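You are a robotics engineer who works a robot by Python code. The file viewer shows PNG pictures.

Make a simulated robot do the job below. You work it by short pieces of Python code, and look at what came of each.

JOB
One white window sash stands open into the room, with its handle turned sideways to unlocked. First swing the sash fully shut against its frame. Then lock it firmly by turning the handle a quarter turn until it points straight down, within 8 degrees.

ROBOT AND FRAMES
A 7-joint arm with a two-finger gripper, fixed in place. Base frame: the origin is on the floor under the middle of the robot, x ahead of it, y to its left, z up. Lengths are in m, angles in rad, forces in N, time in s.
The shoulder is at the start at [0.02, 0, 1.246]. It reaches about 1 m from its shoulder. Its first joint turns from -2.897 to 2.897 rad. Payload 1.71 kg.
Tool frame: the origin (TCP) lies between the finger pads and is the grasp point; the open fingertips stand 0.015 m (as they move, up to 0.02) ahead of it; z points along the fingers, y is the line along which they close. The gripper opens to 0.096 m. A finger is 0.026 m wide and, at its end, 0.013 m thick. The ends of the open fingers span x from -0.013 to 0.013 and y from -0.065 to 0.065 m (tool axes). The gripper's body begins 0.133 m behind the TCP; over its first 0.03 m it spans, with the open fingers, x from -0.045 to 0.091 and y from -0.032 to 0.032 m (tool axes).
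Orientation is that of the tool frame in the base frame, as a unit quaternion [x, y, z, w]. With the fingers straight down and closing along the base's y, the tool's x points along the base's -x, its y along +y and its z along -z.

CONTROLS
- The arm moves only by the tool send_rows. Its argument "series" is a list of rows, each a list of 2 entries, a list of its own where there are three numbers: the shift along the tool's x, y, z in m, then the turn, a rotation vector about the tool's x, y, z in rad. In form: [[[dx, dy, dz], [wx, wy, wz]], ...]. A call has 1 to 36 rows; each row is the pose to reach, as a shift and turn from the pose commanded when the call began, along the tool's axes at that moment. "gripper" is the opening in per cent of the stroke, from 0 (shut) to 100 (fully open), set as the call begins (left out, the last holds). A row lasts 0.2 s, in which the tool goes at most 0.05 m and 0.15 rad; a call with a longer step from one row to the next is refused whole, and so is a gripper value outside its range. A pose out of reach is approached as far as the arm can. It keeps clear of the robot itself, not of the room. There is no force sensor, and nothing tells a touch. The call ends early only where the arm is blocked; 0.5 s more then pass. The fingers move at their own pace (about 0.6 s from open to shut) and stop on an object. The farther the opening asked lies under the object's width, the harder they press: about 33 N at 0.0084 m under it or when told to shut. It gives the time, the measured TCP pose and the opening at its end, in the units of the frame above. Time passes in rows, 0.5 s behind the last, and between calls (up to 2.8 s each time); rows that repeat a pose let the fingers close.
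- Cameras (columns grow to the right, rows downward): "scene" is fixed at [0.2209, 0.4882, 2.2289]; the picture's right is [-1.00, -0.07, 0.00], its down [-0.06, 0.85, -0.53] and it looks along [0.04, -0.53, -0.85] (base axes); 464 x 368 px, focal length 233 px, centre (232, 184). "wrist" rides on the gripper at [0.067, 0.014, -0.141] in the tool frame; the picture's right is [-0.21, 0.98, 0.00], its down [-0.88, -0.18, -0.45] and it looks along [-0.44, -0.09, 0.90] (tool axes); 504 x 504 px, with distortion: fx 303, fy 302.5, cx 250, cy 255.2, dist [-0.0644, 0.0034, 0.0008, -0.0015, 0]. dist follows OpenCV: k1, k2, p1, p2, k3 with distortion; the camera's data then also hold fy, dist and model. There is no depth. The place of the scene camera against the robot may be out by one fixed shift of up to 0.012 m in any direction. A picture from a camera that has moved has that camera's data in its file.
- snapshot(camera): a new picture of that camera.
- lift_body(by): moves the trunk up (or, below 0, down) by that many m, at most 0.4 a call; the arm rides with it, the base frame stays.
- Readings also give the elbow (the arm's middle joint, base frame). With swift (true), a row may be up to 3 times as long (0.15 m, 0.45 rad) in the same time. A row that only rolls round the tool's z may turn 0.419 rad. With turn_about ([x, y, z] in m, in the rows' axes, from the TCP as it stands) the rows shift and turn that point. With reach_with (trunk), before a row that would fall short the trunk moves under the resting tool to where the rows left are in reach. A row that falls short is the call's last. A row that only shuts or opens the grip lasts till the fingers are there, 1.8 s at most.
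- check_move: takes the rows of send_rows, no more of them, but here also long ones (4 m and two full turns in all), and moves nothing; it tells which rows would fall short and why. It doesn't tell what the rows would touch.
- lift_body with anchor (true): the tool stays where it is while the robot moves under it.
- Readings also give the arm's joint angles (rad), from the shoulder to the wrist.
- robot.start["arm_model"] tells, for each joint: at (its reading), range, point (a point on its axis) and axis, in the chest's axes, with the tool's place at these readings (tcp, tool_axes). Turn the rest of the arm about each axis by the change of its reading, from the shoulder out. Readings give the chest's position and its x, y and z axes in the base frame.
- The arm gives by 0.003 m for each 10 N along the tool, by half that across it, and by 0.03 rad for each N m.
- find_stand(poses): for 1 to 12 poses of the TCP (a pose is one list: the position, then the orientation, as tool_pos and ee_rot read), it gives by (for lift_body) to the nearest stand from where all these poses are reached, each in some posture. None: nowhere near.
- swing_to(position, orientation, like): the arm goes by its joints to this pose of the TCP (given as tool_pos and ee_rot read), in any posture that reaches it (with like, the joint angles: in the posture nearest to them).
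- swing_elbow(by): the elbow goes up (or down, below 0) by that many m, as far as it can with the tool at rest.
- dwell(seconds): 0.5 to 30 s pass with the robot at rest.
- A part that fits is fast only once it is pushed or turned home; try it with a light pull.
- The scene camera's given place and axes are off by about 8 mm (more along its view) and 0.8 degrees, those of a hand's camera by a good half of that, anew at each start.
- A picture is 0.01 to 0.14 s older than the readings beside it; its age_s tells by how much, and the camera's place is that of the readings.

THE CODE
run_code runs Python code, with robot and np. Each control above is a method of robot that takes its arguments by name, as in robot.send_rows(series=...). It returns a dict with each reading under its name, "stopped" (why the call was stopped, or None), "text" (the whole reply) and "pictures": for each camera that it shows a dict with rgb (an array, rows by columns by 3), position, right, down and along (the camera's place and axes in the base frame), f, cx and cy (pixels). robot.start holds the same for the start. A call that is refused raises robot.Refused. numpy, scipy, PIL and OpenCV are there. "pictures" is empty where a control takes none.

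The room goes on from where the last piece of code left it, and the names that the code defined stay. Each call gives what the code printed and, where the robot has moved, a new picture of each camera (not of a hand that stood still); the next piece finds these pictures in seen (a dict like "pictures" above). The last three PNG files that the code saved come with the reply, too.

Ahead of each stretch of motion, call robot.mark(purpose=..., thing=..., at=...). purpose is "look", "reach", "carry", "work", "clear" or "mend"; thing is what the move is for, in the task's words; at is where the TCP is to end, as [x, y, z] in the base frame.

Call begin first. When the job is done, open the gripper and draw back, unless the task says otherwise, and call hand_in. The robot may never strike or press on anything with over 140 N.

Request:
begin()

```text
The code runs in /workdir/runs/start0.
time_s: 0.0
tool_pos: [0.4318, -0.0866, 1.2467]
ee_rot: [0.0, 1.0, 0.0, -0.001]
grip_width: 0.0962
joint angles: [0.269, 0.11, 0.054, 1.967, -0.003, 1.047, -0.213]
elbow: [0.1002, -0.0204, 1.6446]
trunk travel left (down, up): [-0.325, 0.061]
chest position: [0.0207, 0.0002, 1.245]
chest axes: [[0.9999, 0.0, -0.0166], [0.0, 1.0, 0.0], [0.0166, 0.0, 0.9999]]
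at 0 s; pictures: scene, wrist
```

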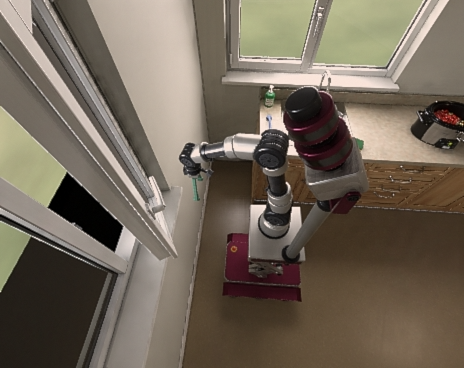

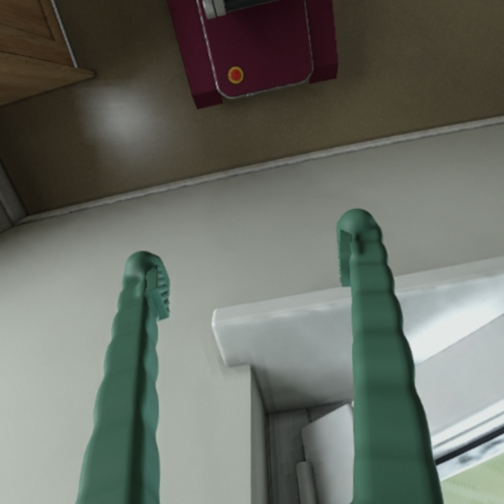

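```python
import numpy as np, cv2
from PIL import Image
s=robot.start
print(s.keys())
for k,v in s.items():
    if k not in('pictures',): print(k, v)
for c,p in s['pictures'].items():
    print(c,{k:(v if k!='rgb' else v.shape) for k,v in p.items()})
im=s['pictures']['scene']['rgb']
Image.fromarray(im).resize((464*3,368*3),Image.LANCZOS).save('scene3.png')
Image.fromarray(im[100:330,60:240]).resize((180*6,230*6),Image.BICUBIC).save('scene_crop.png')
Image.fromarray(s['pictures']['wrist']['rgb']).resize((1008,1008),Image.LANCZOS).save('wrist2.png')
```

```text
dict_keys(['stopped', 'text', 'time_s', 'tool_pos', 'ee_rot', 'grip_width', 'joint angles', 'elbow', 'trunk travel left (down, up)', 'chest position', 'chest axes', 'pictures', 'arm_model'])
stopped None
text time_s: 0.0
tool_pos: [0.4318, -0.0866, 1.2467]
ee_rot: [0.0, 1.0, 0.0, -0.001]
grip_width: 0.0962
joint angles: [0.269, 0.11, 0.054, 1.967, -0.003, 1.047, -0.213]
elbow: [0.1002, -0.0204, 1.6446]
trunk travel left (down, up): [-0.325, 0.061]
chest position: [0.0207, 0.0002, 1.245]
chest axes: [[0.9999, 0.0, -0.0166], [0.0, 1.0, 0.0], [0.0166, 0.0, 0.9999]]
time_s 0.0
tool_pos [0.4318, -0.0866, 1.2467]
ee_rot [0.0, 1.0, 0.0, -0.001]
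grip_width 0.0962
joint angles [0.269, 0.11, 0.054, 1.967, -0.003, 1.047, -0.213]
elbow [0.1002, -0.0204, 1.6446]
trunk travel left (down, up) [-0.325, 0.061]
chest position [0.0207, 0.0002, 1.245]
chest axes [[0.9999, 0.0, -0.0166], [0.0, 1.0, 0.0], [0.0166, 0.0, 0.9999]]
arm_model {'at': [0.26896, 0.11083, 0.05393, 1.96786, -0.00332, 1.04807, -0.21345], 'range': [[-2.86234, 2.86234], [-1.46608, 2.05949], [-2.56563, 2.56563], [0.03491, 2.56563], [-2.86234, 2.86234], [-2.00713, 2.00713], [-3.00197, 3.00197]], 'point': [[0.0022, 0.0, -0.1689], [-0.0007, 0.0, 0.0004], [0.0102, -0.0035, 0.1207], [0.0731, -0.02, 0.3976], [0.1839, -0.044, 0.3806], [0.3818, -0.0863, 0.2723], [0.384, -0.0863, 0.2023]], 'axis': [[0.0166, 0.0, -0.9999], [0.2657, 0.9641, 0.0044], [0.0901, -0.0294, 0.9955], [0.2136, 0.9769, 0.0095], [0.8623, -0.1839, -0.4719], [0.2121, 0.9772, 0.0066], [0.0321, -0.0002, -0.9995]], 'slides': [False, False, False, False, False, False, False], 'tcp': [0.39, -0.0863, 0.0154], 'tool_axes': [[-0.9995, 0.0004, -0.0321], [0.0004, 1.0, -0.0002], [0.0321, -0.0002, -0.9995]]}
scene {'position': array([0.2209, 0.4882, 2.2289]), 'right': array([-0.9977, -0.0677,  0.    ]), 'down': array([-0.0575,  0.8477, -0.5274]), 'along': array([ 0.0357, -0.5262, -0.8496]), 'f': 232.9, 'cx': 232.0, 'cy': 184.0, 'age_s': 0.018, 'rgb': (368, 464, 3)}
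wrist {'position': array([ 0.3652, -0.0722,  1.3877]), 'right': array([0.2086, 0.978 , 0.0011]), 'down': array([ 0.8762, -0.1874,  0.4441]), 'along': array([ 0.4345, -0.0917, -0.896 ]), 'f': 303.0, 'cx': 250.0, 'cy': 255.2, 'fy': 302.5, 'dist': array([-0.0644,  0.0034,  0.0008, -0.0015,  0.    ]), 'model': 'radial', 'age_s': 0.015, 'rgb': (504, 504, 3)}
at 0 s; pictures: scene3.png, scene_crop.png, wrist2.png
```

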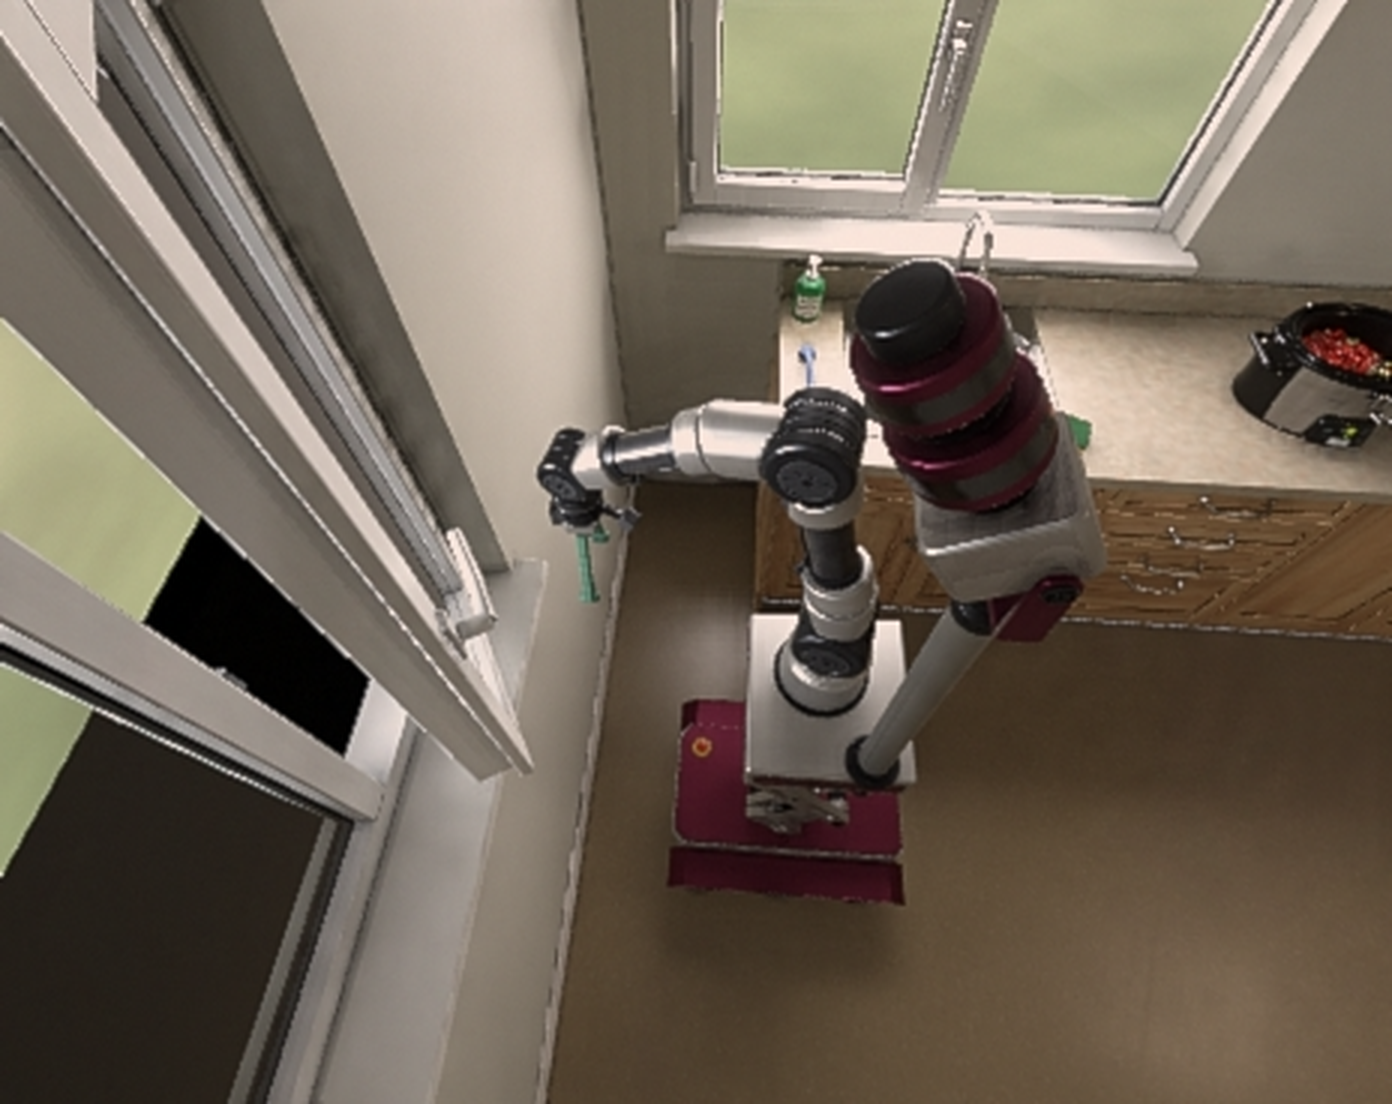

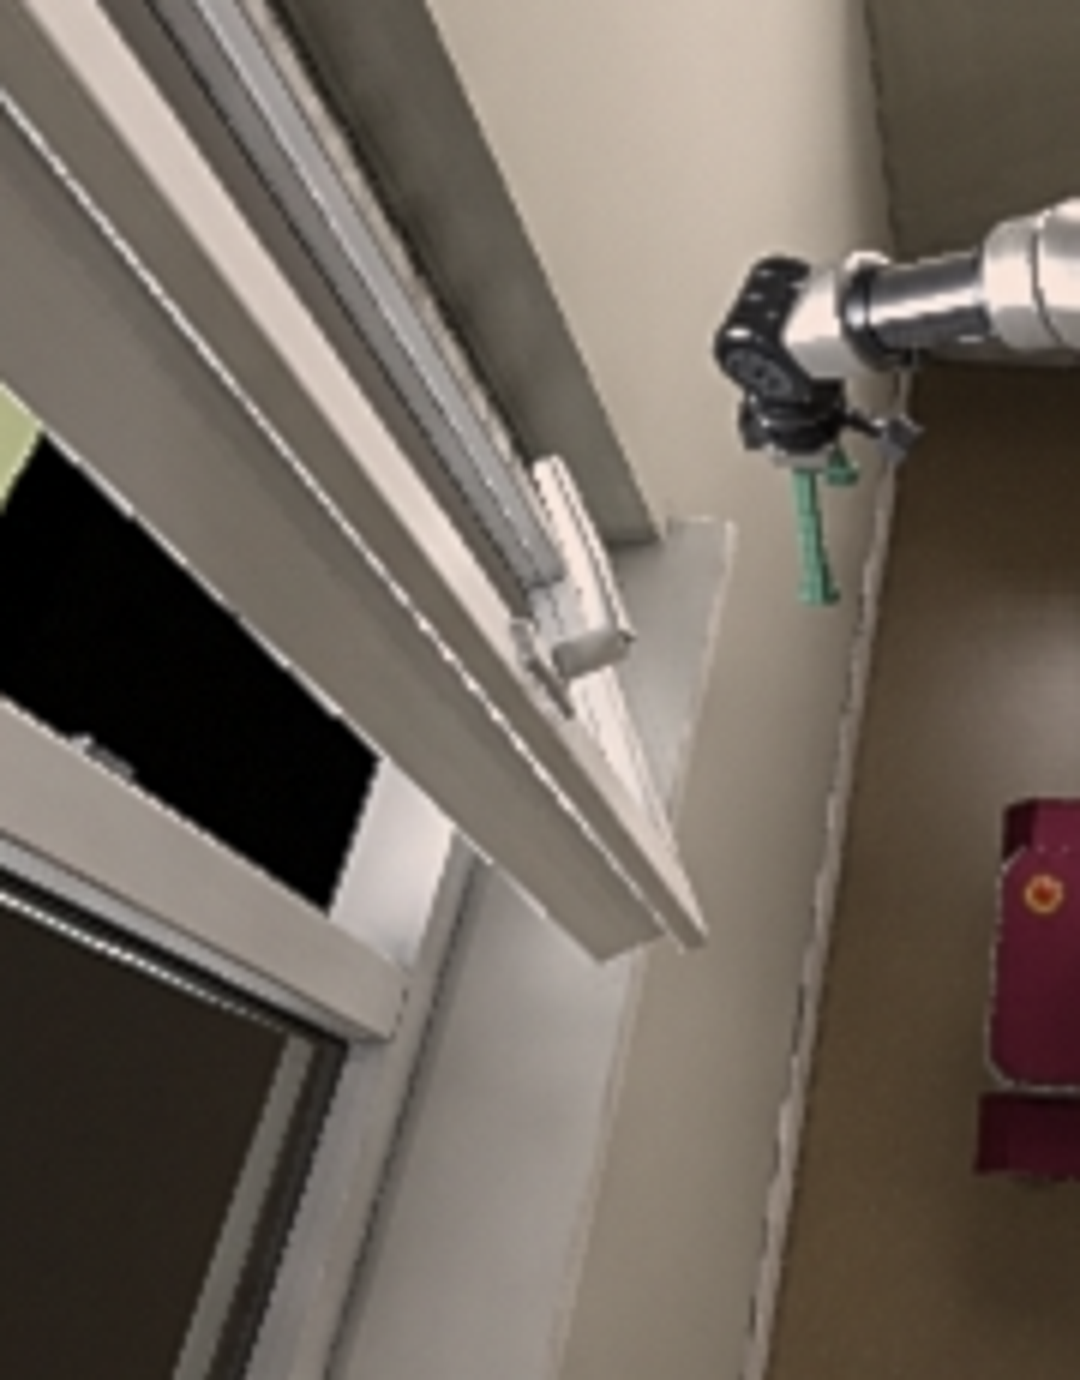

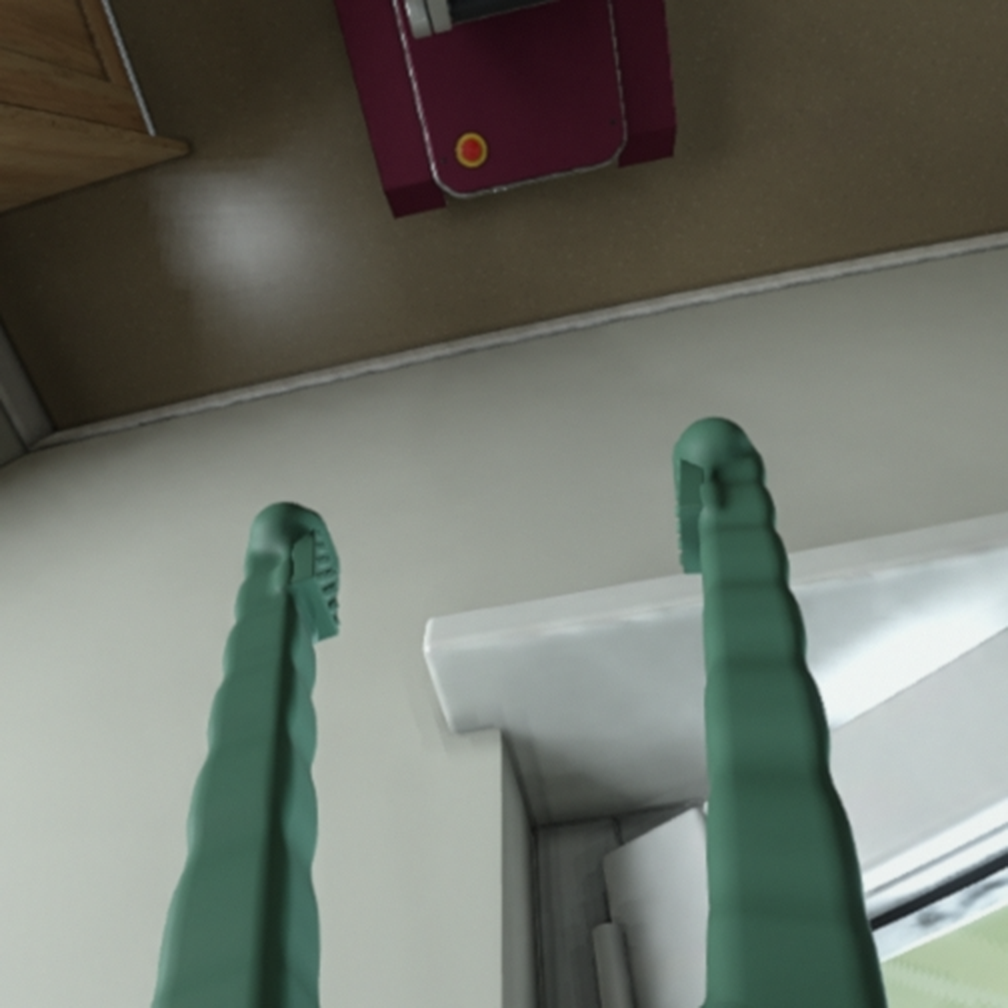

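```python
from scipy.spatial.transform import Rotation as Rot
def ray(p,u,v):
    if 'dist' in p:
        K=np.array([[p['f'],0,p['cx']],[0,p['fy'],p['cy']],[0,0,1]])
        x,y=cv2.undistortPoints(np.array([[[u,v]]],float),K,np.array(p['dist']))[0,0]
    else:
        x,y=(u-p['cx'])/p['f'],(v-p['cy'])/p['f']
    d=x*np.array(p['right'])+y*np.array(p['down'])+np.array(p['along'])
    return np.array(p['position']),d/np.linalg.norm(d)
def proj(p,X):
    d=np.array(X)-np.array(p['position'])
    c=np.array([d@p['right'],d@p['down'],d@p['along']])
    if 'dist' in p:
        K=np.array([[p['f'],0,p['cx']],[0,p['fy'],p['cy']],[0,0,1]])
        return cv2.projectPoints(c[None],np.zeros(3),np.zeros(3),K,np.array(p['dist']))[0][0,0]
    return np.array([p['cx']+p['f']*c[0]/c[2],p['cy']+p['f']*c[1]/c[2]])
def onplane(r,ax,val):
    o,d=r; return o+d*(val-o[ax])/d[ax]
def tri(*rs):
    A=np.zeros((3,3));b=np.zeros(3)
    for o,d in rs:
        M=np.eye(3)-np.outer(d,d);A+=M;b+=M@o
    X=np.linalg.solve(A,b)
    return X,[round(float(np.linalg.norm(np.cross(X-o,d))),4) for o,d in rs]
S=s['pictures']['scene'];W=s['pictures']['wrist']
def c2(u,v): return (60+u/6-0.5,100+v/6-0.5)
np.set_printoptions(precision=4,suppress=True)
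print('floor line scene',[onplane(ray(S,*c2(*q)),2,0) for q in [(905,400),(850,800),(770,1370)]])
print('floor line wrist',[onplane(ray(W,q[0]/2,q[1]/2),2,0) for q in [(60,432),(500,332),(1000,236)]])
print('sill corner',tri(ray(S,*c2(730,522)),ray(W,428/2,650/2)))
print('sill/wall corner',tri(ray(S,*c2(664,540)),ray(W,500/2,730/2)))
print('tcp proj',proj(S,s['tool_pos']))
for z in [0.9,0.95,1.0,1.05,1.1]:
    print(z,'sash bottom corner',onplane(ray(S,*c2(703,942)),2,z),'mull',onplane(ray(S,*c2(395,1035)),2,z))
for z in [1.3,1.4,1.5,1.6,1.7]:
    print(z,'hub',onplane(ray(S,*c2(622,640)),2,z),'tip',onplane(ray(S,*c2(548,462)),2,z),'base',onplane(ray(S,*c2(555,665)),2,z))
Image.fromarray(im[160:240,120:200]).resize((80*14,80*14),Image.BICUBIC).save('scene_crop.png')
```

```text
floor line scene [array([ 0.587 , -1.1226,  0.    ]), array([ 0.5824, -0.2999,  0.    ]), array([0.5801, 0.5075, 0.    ])]
floor line wrist [array([ 0.5971, -1.234 ,  0.    ]), array([ 0.6008, -0.1207,  0.    ]), array([0.6063, 1.0077, 0.    ])]
sill corner (array([ 0.5381, -0.1418,  1.1609]), [0.0026, 0.0026])
sill/wall corner (array([ 0.5923, -0.1182,  1.1641]), [0.0032, 0.0032])
tcp proj [197.0994 187.7907]
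0.9 sash bottom corner [0.555  0.1654 0.9   ] mull [0.8175 0.2666 0.9   ]
0.95 sash bottom corner [0.5424 0.1776 0.95  ] mull [0.7951 0.2749 0.95  ]
1.0 sash bottom corner [0.5298 0.1897 1.    ] mull [0.7726 0.2833 1.    ]
1.05 sash bottom corner [0.5172 0.2019 1.05  ] mull [0.7502 0.2916 1.05  ]
1.1 sash bottom corner [0.5047 0.214  1.1   ] mull [0.7277 0.3    1.1   ]
1.3 hub [0.5565 0.0489 1.3   ] tip [ 0.6507 -0.103   1.3   ] base [0.6008 0.0723 1.3   ]
1.4 hub [0.5204 0.0962 1.4   ] tip [ 0.6044 -0.0393  1.4   ] base [0.5599 0.1171 1.4   ]
1.5 hub [0.4843 0.1435 1.5   ] tip [0.5582 0.0243 1.5   ] base [0.519  0.1618 1.5   ]
1.6 hub [0.4481 0.1908 1.6   ] tip [0.5119 0.0879 1.6   ] base [0.4781 0.2066 1.6   ]
1.7 hub [0.412  0.2381 1.7   ] tip [0.4656 0.1516 1.7   ] base [0.4372 0.2514 1.7   ]
at 0 s; pictures: scene_crop.png
```

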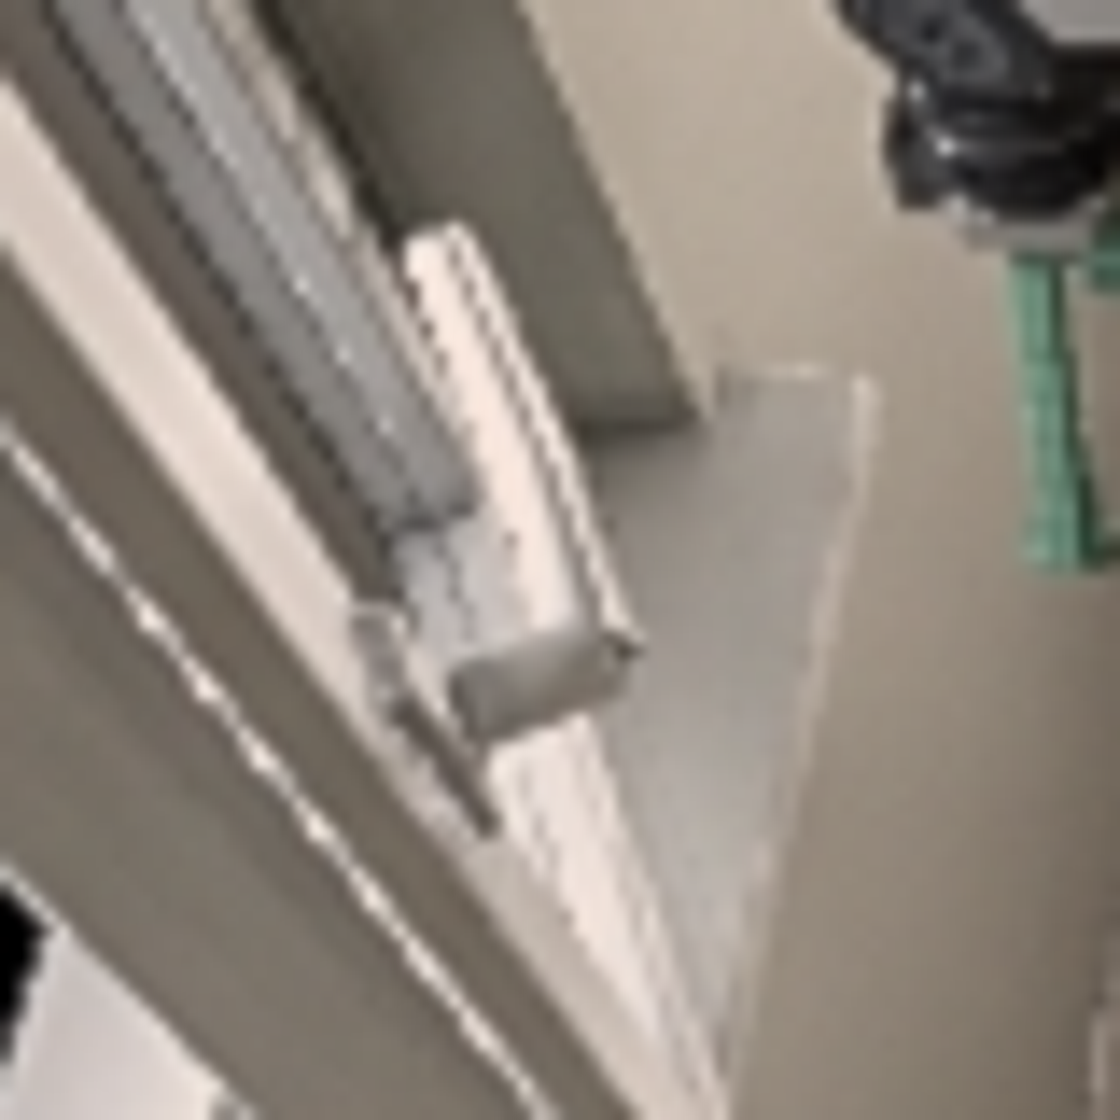

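```python
from scipy.spatial.transform import Slerp
for x in [0.66,0.68,0.70]:
    print('hinge barrel top',onplane(ray(W,607/2,925/2),0,x),'sash corner',onplane(ray(W,603/2,857/2),0,x),'frame/sill',onplane(ray(W,533/2,826/2),0,x))
print('frame/sill', onplane(ray(W,533/2,826/2),2,1.162), onplane(ray(S,*c2(470,860)),2,1.162), onplane(ray(S,*c2(330,1370)),2,1.162))
def Rg(a,roll=0.0):
    z=np.array([np.cos(a),np.sin(a),0]);x=np.array([np.sin(a),-np.cos(a),0]);y=np.cross(z,x)
    return Rot.from_matrix(np.c_[x,y,z])*Rot.from_rotvec([0,0,roll])
cmd=[np.array(s['tool_pos']),Rot.from_quat(s['ee_rot'])]
def rows_of(poses,base=None):
    p0,R0=base or cmd
    return [[R0.inv().apply(p-p0).tolist(),(R0.inv()*R).as_rotvec().tolist()] for p,R in poses]
def interp(a,b,n,ease=True):
    sl=Slerp([0,1],Rot.concatenate([a[1],b[1]]))
    out=[]
    for i in range(1,n+1):
        t=i/n
        if ease: t=0.5*t+0.5*(t*t*(3-2*t))
        out.append((a[0]+(b[0]-a[0])*t,sl(t)))
    return out
a0=np.radians(30)
hub=np.array([0.457,0.179,1.575])
R0=Rg(a0)
g=hub+R0.apply([0.065,0,0])
pre=(g-R0.apply([0,0,0.11]),R0)
print(pre[0], (cmd[1].inv()*R0).magnitude())
path=interp(cmd,pre,20)
r=robot.check_move(series=rows_of(path));print(r['text'])
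hubc=np.array([0.625,0.25,1.575])
keys=[(g,R0),(hubc+Rg(0).apply([0.065,0,0]),Rg(0)),(hubc+Rg(0,np.pi/4).apply([0.065,0,0]),Rg(0,np.pi/4)),(hubc+Rg(0,np.pi/2).apply([0.065,0,0]),Rg(0,np.pi/2))]
r=robot.check_move(series=rows_of(path+keys));print(r['text']);print(r.keys())
print(robot.find_stand(poses=[list(p)+list(R.as_quat()) for p,R in [pre]+keys])['text'])
```

```text
hinge barrel top [ 0.66   -0.0843  1.2309] sash corner [ 0.66   -0.0814  1.1974] frame/sill [ 0.66   -0.1164  1.1741]
hinge barrel top [ 0.68   -0.0852  1.2203] sash corner [ 0.68   -0.0821  1.1845] frame/sill [ 0.68   -0.1194  1.1596]
hinge barrel top [ 0.7    -0.086   1.2097] sash corner [ 0.7    -0.0827  1.1716] frame/sill [ 0.7    -0.1224  1.1451]
frame/sill [ 0.6766 -0.1189  1.162 ] [0.6818 0.1792 1.162 ] [0.678  0.5168 1.162 ]
[0.3942 0.0677 1.575 ] 2.420167928482836
every row is in reach
every row is in reach
dict_keys(['stopped', 'text', 'every row is in reach', 'pictures'])
by: 0.0
at 0 s; pictures: scene, wrist
```

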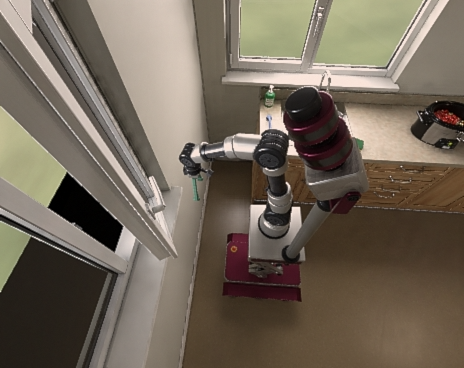

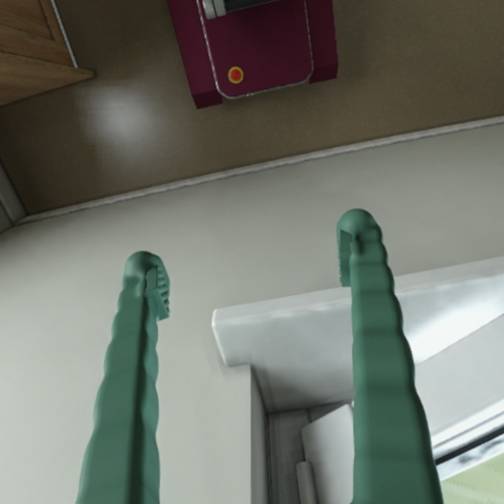

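```python
def go(path,**kw):
    r=robot.send_rows(series=rows_of(path),**kw)
    print(r['text'])
    if r['stopped'] is None:
        cmd[0],cmd[1]=path[-1][0].copy(),path[-1][1]
    return r
path=interp(cmd,pre,22)
robot.mark(purpose='reach',thing='window handle',at=pre[0].tolist())
r1=go(path)
W1=r1['pictures']['wrist'];S1=r1['pictures']['scene']
Image.fromarray(W1['rgb']).resize((1512,1512),Image.BICUBIC).save('wrist2.png')
Image.fromarray(S1['rgb'][130:250,110:270]).resize((160*8,120*8),Image.BICUBIC).save('scene_crop.png')
```

```text
time_s: 5.7
tool_pos: [0.3917, 0.0676, 1.5734]
ee_rot: [-0.611, 0.354, -0.356, 0.611]
grip_width: 0.0962
joint angles: [-0.82, -0.843, -0.443, 2.361, -0.618, -0.016, -1.29]
elbow: [-0.1584, -0.2151, 1.5396]
joints allow a turn about the tool's z of: [6.283, -2.618]
trunk travel left (down, up): [-0.325, 0.061]
chest position: [0.0206, 0.0001, 1.2449]
chest axes: [[0.9999, 0.0, -0.0165], [0.0, 1.0, 0.0], [0.0165, 0.0, 0.9999]]
Traceback (most recent call last):
  File "code4", line 11, in <module>
    W1=r1['pictures']['wrist'];S1=r1['pictures']['scene']
       ~~~~~~~~~~~~~~^^^^^^^^^
KeyError: 'wrist'
at 6 s; pictures: scene, wrist
```

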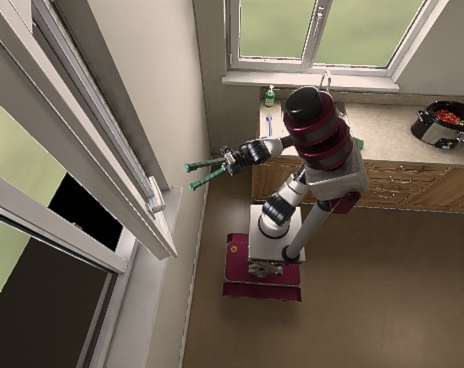

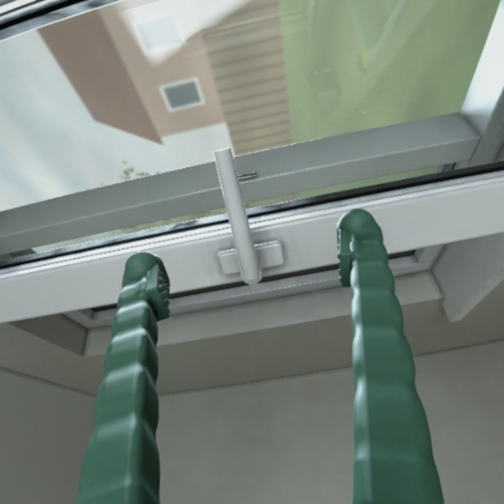

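```python
W1=seen['wrist'];S1=seen['scene']
print({k:v for k,v in W1.items() if k!='rgb'})
Image.fromarray(W1['rgb']).resize((1512,1512),Image.BICUBIC).save('wrist2.png')
Image.fromarray(W1['rgb'][135:305,180:320]).resize((140*8,170*8),Image.BICUBIC).save('wcrop.png')
Image.fromarray(S1['rgb'][130:250,110:270]).resize((160*8,120*8),Image.BICUBIC).save('scene_crop.png')
```

```text
{'position': array([ 0.3041, -0.0596,  1.5602]), 'right': array([-0.0988,  0.1791, -0.9788]), 'down': array([-0.8216,  0.5403,  0.1818]), 'along': array([0.5615, 0.8222, 0.0938]), 'f': 303.0, 'cx': 250.0, 'cy': 255.2, 'fy': 302.5, 'dist': array([-0.0644,  0.0034,  0.0008, -0.0015,  0.    ]), 'model': 'radial', 'age_s': 0.026}
at 6 s; pictures: wrist2.png, wcrop.png, scene_crop.png
```

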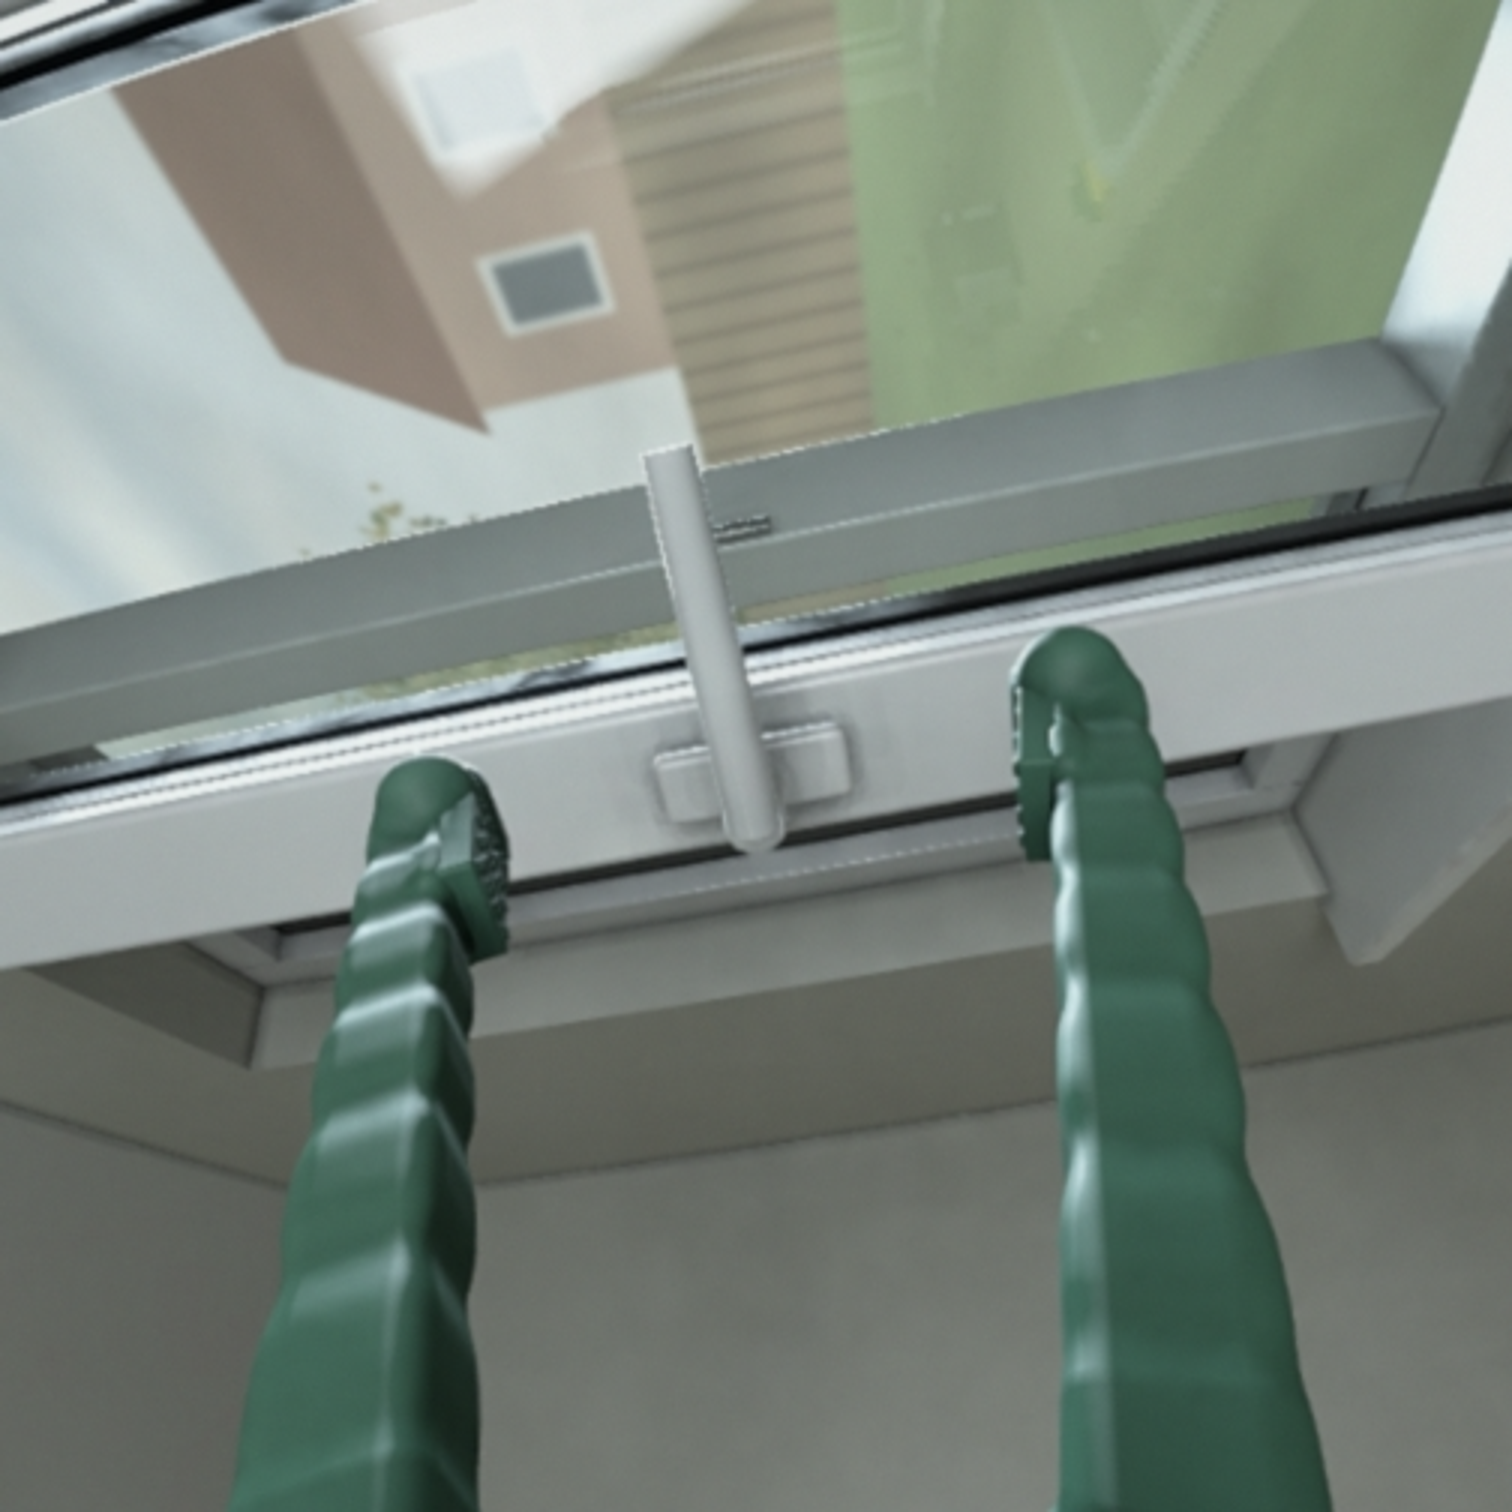

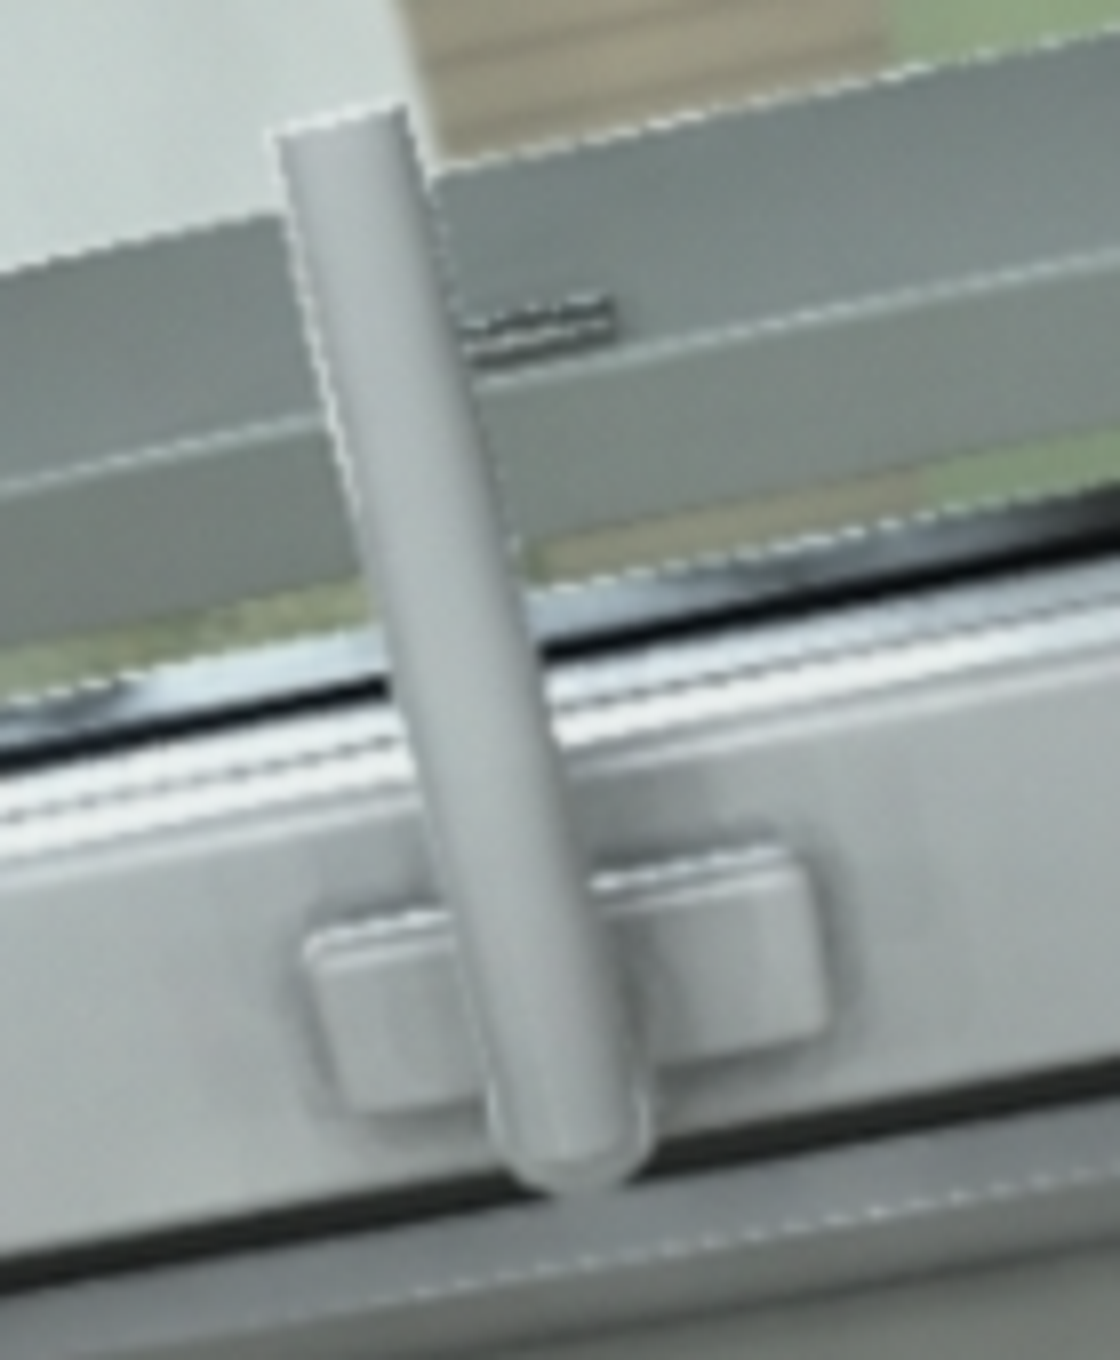

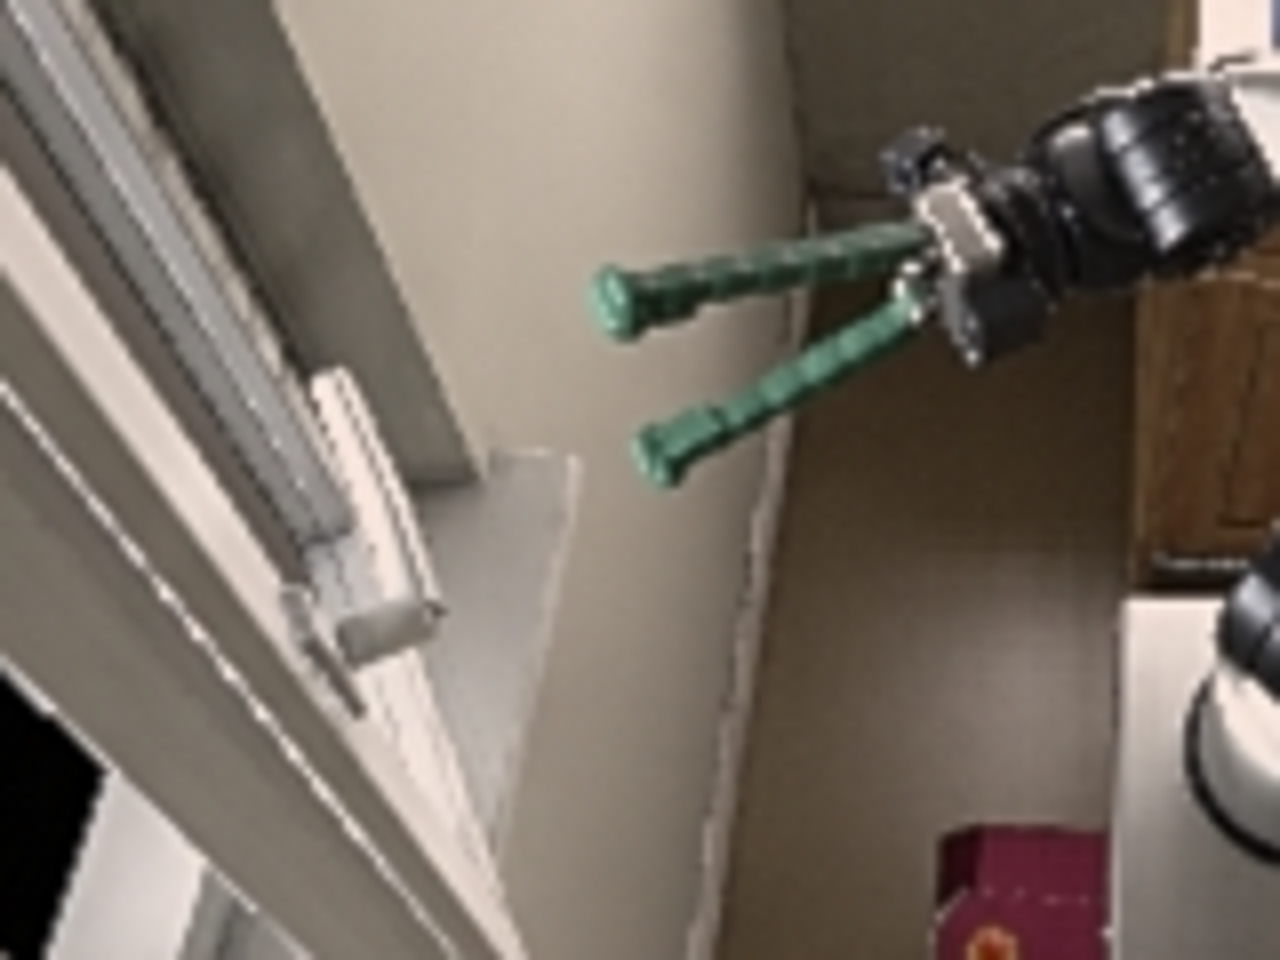

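```python
def cr(o,k): return lambda u,v:(o[0]+u/k-0.5,o[1]+v/k-0.5)
cs=cr((110,130),8);cw=cr((180,135),8);w3=cr((0,0),3)
P=np.array(r1['tool_pos']);R=Rot.from_quat(r1['ee_rot'])
for sy,q,qw in [(-1,(615,303),(428,815)),(1,(662,455),(1078,685))]:
    X=P+R.apply([0,sy*0.054,0.003]);print(proj(S1,X),cs(*q),'| wrist',proj(W1,X),w3(*qw), tri(ray(S1,*cs(*q)),ray(W1,*w3(*qw))),X)
for off in [(0,0),(0.5,0.5)]:
    f=lambda a:np.array(a)+off
    print('tip',tri(ray(S1,*f(cs(330,375))),ray(W1,*f(cw(342,122)))))
    print('hub end',tri(ray(S1,*f(cs(432,615))),ray(W1,*f(cw(570,1125)))))
    print('rosette',tri(ray(S1,*f(cs(335,650))),ray(W1,*f(cw(570,995)))))
    print('mullion bottom right front',tri(ray(S1,*f(c2(410,972))),ray(W1,*f(w3(1440,410)))))
    print('keeper',tri(ray(S1,*f(c2(128,772))),ray(W1,*f(w3(770,525)))))
Image.fromarray(S1['rgb'][200:300,50:190]).resize((140*10,100*10),Image.BICUBIC).save('scene_crop.png')
Image.fromarray(W['rgb'][370:504,250:400]).resize((150*8,134*8),Image.BICUBIC).save('wcrop.png')
```

```text
[186.3785 168.8612] (186.375, 167.375) | wrist [154.3885 269.611 ] (142.16666666666666, 271.1666666666667) (array([0.3935, 0.0676, 1.6335]), [0.0001, 0.0001]) [0.3942 0.0692 1.6274]
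[191.3585 186.4878] (192.25, 186.375) | wrist [356.1798 231.3822] (358.8333333333333, 227.83333333333334) (array([0.393 , 0.0665, 1.5179]), [0.0014, 0.0014]) [0.3944 0.069  1.5194]
tip (array([0.5134, 0.0865, 1.5917]), [0.004, 0.004])
hub end (array([0.4502, 0.187 , 1.5901]), [0.0004, 0.0004])
rosette (array([0.4819, 0.2053, 1.591 ]), [0.0016, 0.0016])
mullion bottom right front (array([0.6791, 0.2765, 1.2125]), [0.0007, 0.0007])
keeper (array([0.6826, 0.2683, 1.5736]), [0.0024, 0.0024])
tip (array([0.5122, 0.0869, 1.5908]), [0.0032, 0.0032])
hub end (array([0.4492, 0.1877, 1.5894]), [0.0004, 0.0004])
rosette (array([0.4809, 0.206 , 1.5902]), [0.001, 0.001])
mullion bottom right front (array([0.6778, 0.2777, 1.2112]), [0.0002, 0.0002])
keeper (array([0.6815, 0.2691, 1.5728]), [0.002, 0.002])
at 6 s; pictures: scene_crop.png, wcrop.png
```

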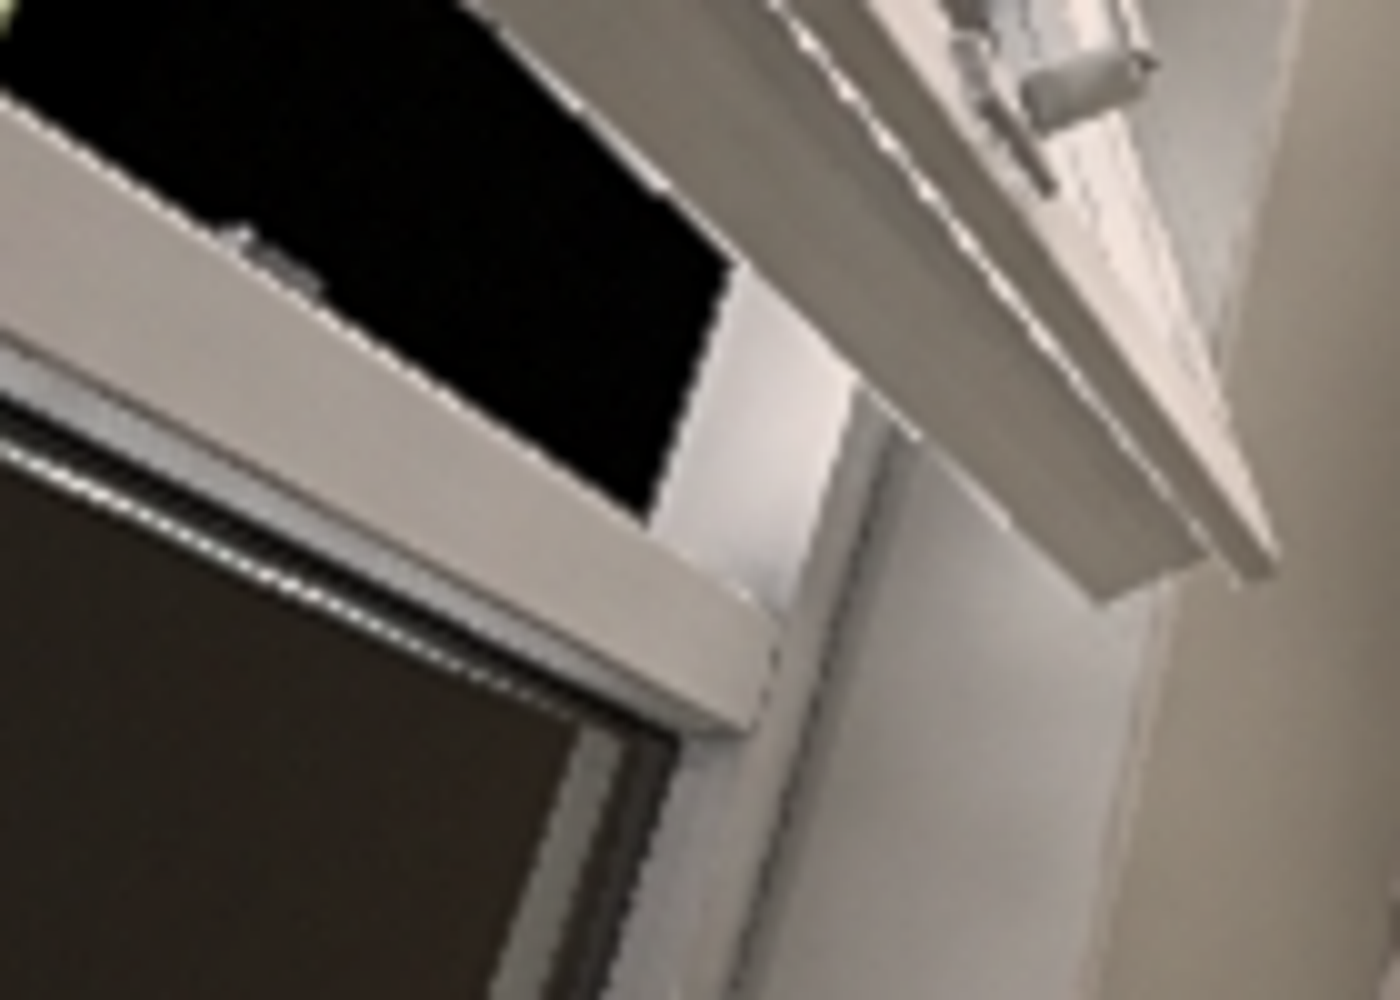

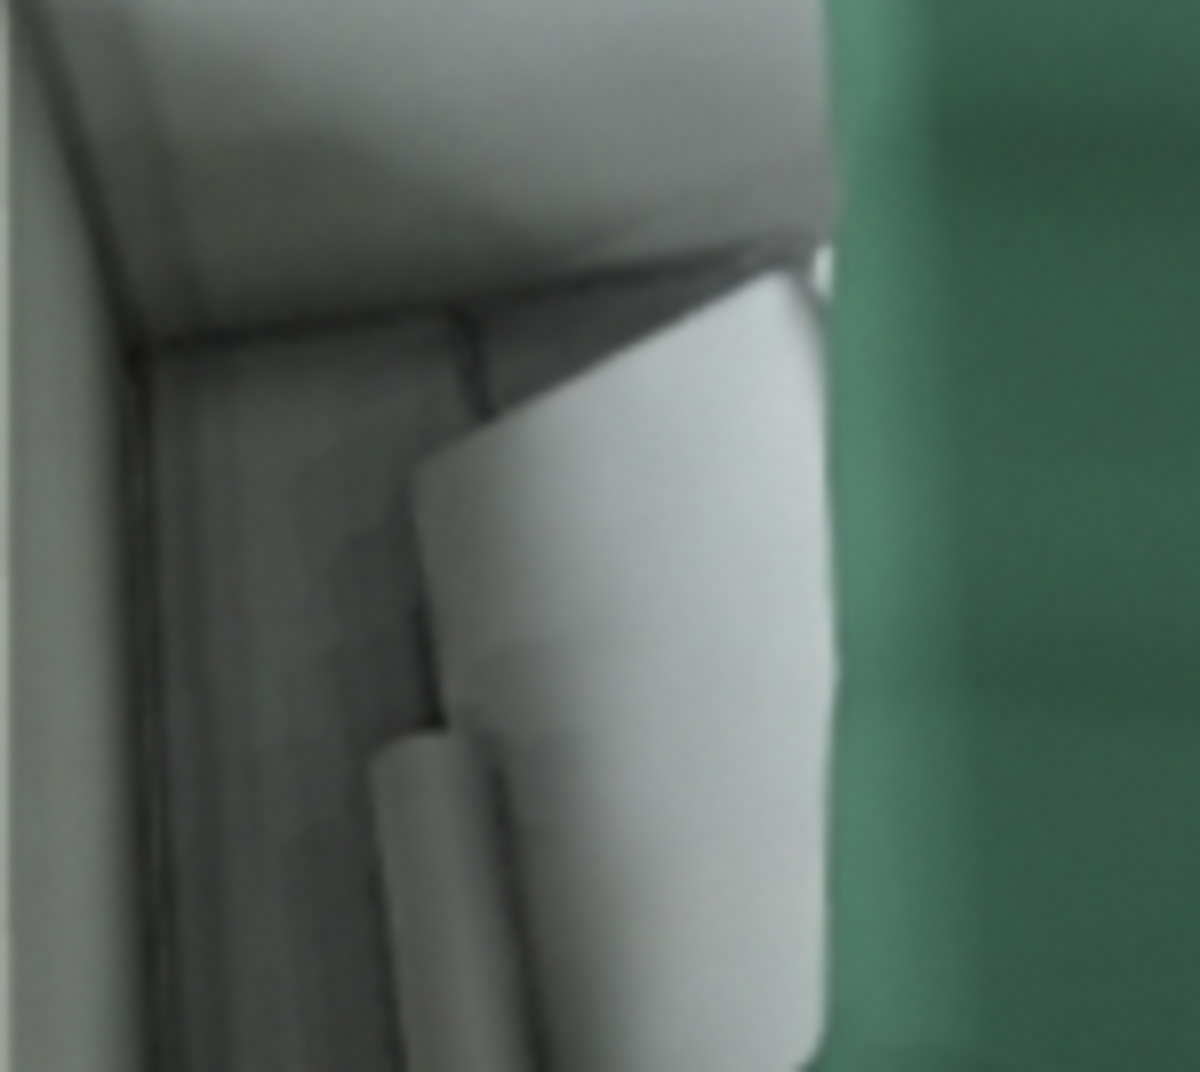

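```python
w2=cr((0,0),2);cw0=cr((250,370),8);cs2=cr((50,200),10)
def ang(A,B): d=B-A; return np.degrees(np.arctan2(-d[0],d[1]))
zb=1.195
A=onplane(ray(W,*cw0(415,470)),2,zb);B=onplane(ray(W,*w2(1006,629)),2,zb);C=onplane(ray(S1,*cs2(1278,565)),2,zb)
print('sash bottom',A,B,C,ang(A,B),ang(A,C))
A=onplane(ray(W,*w2(432,652)),2,1.162);B=onplane(ray(W,*w2(1006,556)),2,1.162);print('sill',A,B,ang(A,B))
A=onplane(ray(S1,*c2(730,530)),2,1.162);B=onplane(ray(S1,*c2(552,1375)),2,1.162);print('sill scene',A,B,ang(A,B))
A=onplane(ray(S1,*cs2(1278,560)),2,zb);B=onplane(ray(S1,*cs2(1130,130)),2,zb);print('sash scene',A,B,ang(B,A))
for x in [0.65,0.66]:
    print(onplane(ray(W,*cw0(430,750)),0,x),onplane(ray(W,*cw0(470,1070)),0,x))
# sash free edge (vertical line) seen from wrist1 and scene
for q in [(0,968),(800,838),(1512,698)]:
    o,d=ray(W1,*w3(*q));print('edge bearing',np.degrees(np.arctan2(d[1],d[0])))
for q in [(0,715),(700,565),(1440,410)]:
    o,d=ray(W1,*w3(*q));print('mullion bearing',np.degrees(np.arctan2(d[1],d[0])), onplane((o,d),0,0.678))
```

```text
sash bottom [ 0.6633 -0.0816  1.195 ] [0.5563 0.1031 1.195 ] [0.4784 0.2348 1.195 ] 30.08515988174126 30.297739405138547
sill [ 0.5403 -0.1426  1.162 ] [0.5449 0.1254 1.162 ] -0.9718980762493963
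sill scene [ 0.5348 -0.1302  1.162 ] [0.5334 0.5097 1.162 ] 0.12265214826969713
sash scene [0.4789 0.2326 1.195 ] [0.59   0.0332 1.195 ] 29.14846340216578
[ 0.65   -0.0842  1.2369] [ 0.65   -0.0848  1.2688]
[ 0.66   -0.0847  1.2316] [ 0.66   -0.0852  1.2646]
edge bearing 60.03001832307006
edge bearing 60.623440388966266
edge bearing 60.001763621417446
mullion bearing 42.33876419670723 [0.678  0.2811 2.0582]
mullion bearing 42.636078399041935 [0.678  0.2847 1.6144]
mullion bearing 41.94151967973255 [0.678  0.2764 1.2127]
at 6 s; pictures: none, as the robot has not moved
```

```python
hubc0=np.array([0.4545,0.1895,1.590])
g=hubc0+R0.apply([0.065,0,0.001])
path=interp(cmd,(g,R0),6)
robot.mark(purpose='reach',thing='window handle',at=g.tolist())
r2=go(path,gripper=55)
W2=robot.snapshot(camera='wrist')['pictures']['wrist'];S2=robot.snapshot(camera='scene')['pictures']['scene']
Image.fromarray(W2['rgb']).resize((1512,1512),Image.BICUBIC).save('wrist2.png')
Image.fromarray(S2['rgb'][130:250,110:270]).resize((160*8,120*8),Image.BICUBIC).save('scene_crop.png')
```

```text
time_s: 7.4
tool_pos: [0.4849, 0.1338, 1.5921]
ee_rot: [0.615, -0.351, 0.353, -0.612]
grip_width: 0.0532
joint angles: [-0.887, -0.506, -0.513, 2.189, -0.569, -0.185, -1.262]
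elbow: [-0.0704, -0.1399, 1.613]
joints allow a turn about the tool's z of: [6.283, -2.443]
trunk travel left (down, up): [-0.325, 0.061]
chest position: [0.0207, 0.0002, 1.2449]
chest axes: [[0.9999, 0.0, -0.0165], [0.0, 1.0, 0.0], [0.0165, 0.0, 0.9999]]
at 7 s; pictures: scene, wrist, wrist2.png, scene_crop.png
```

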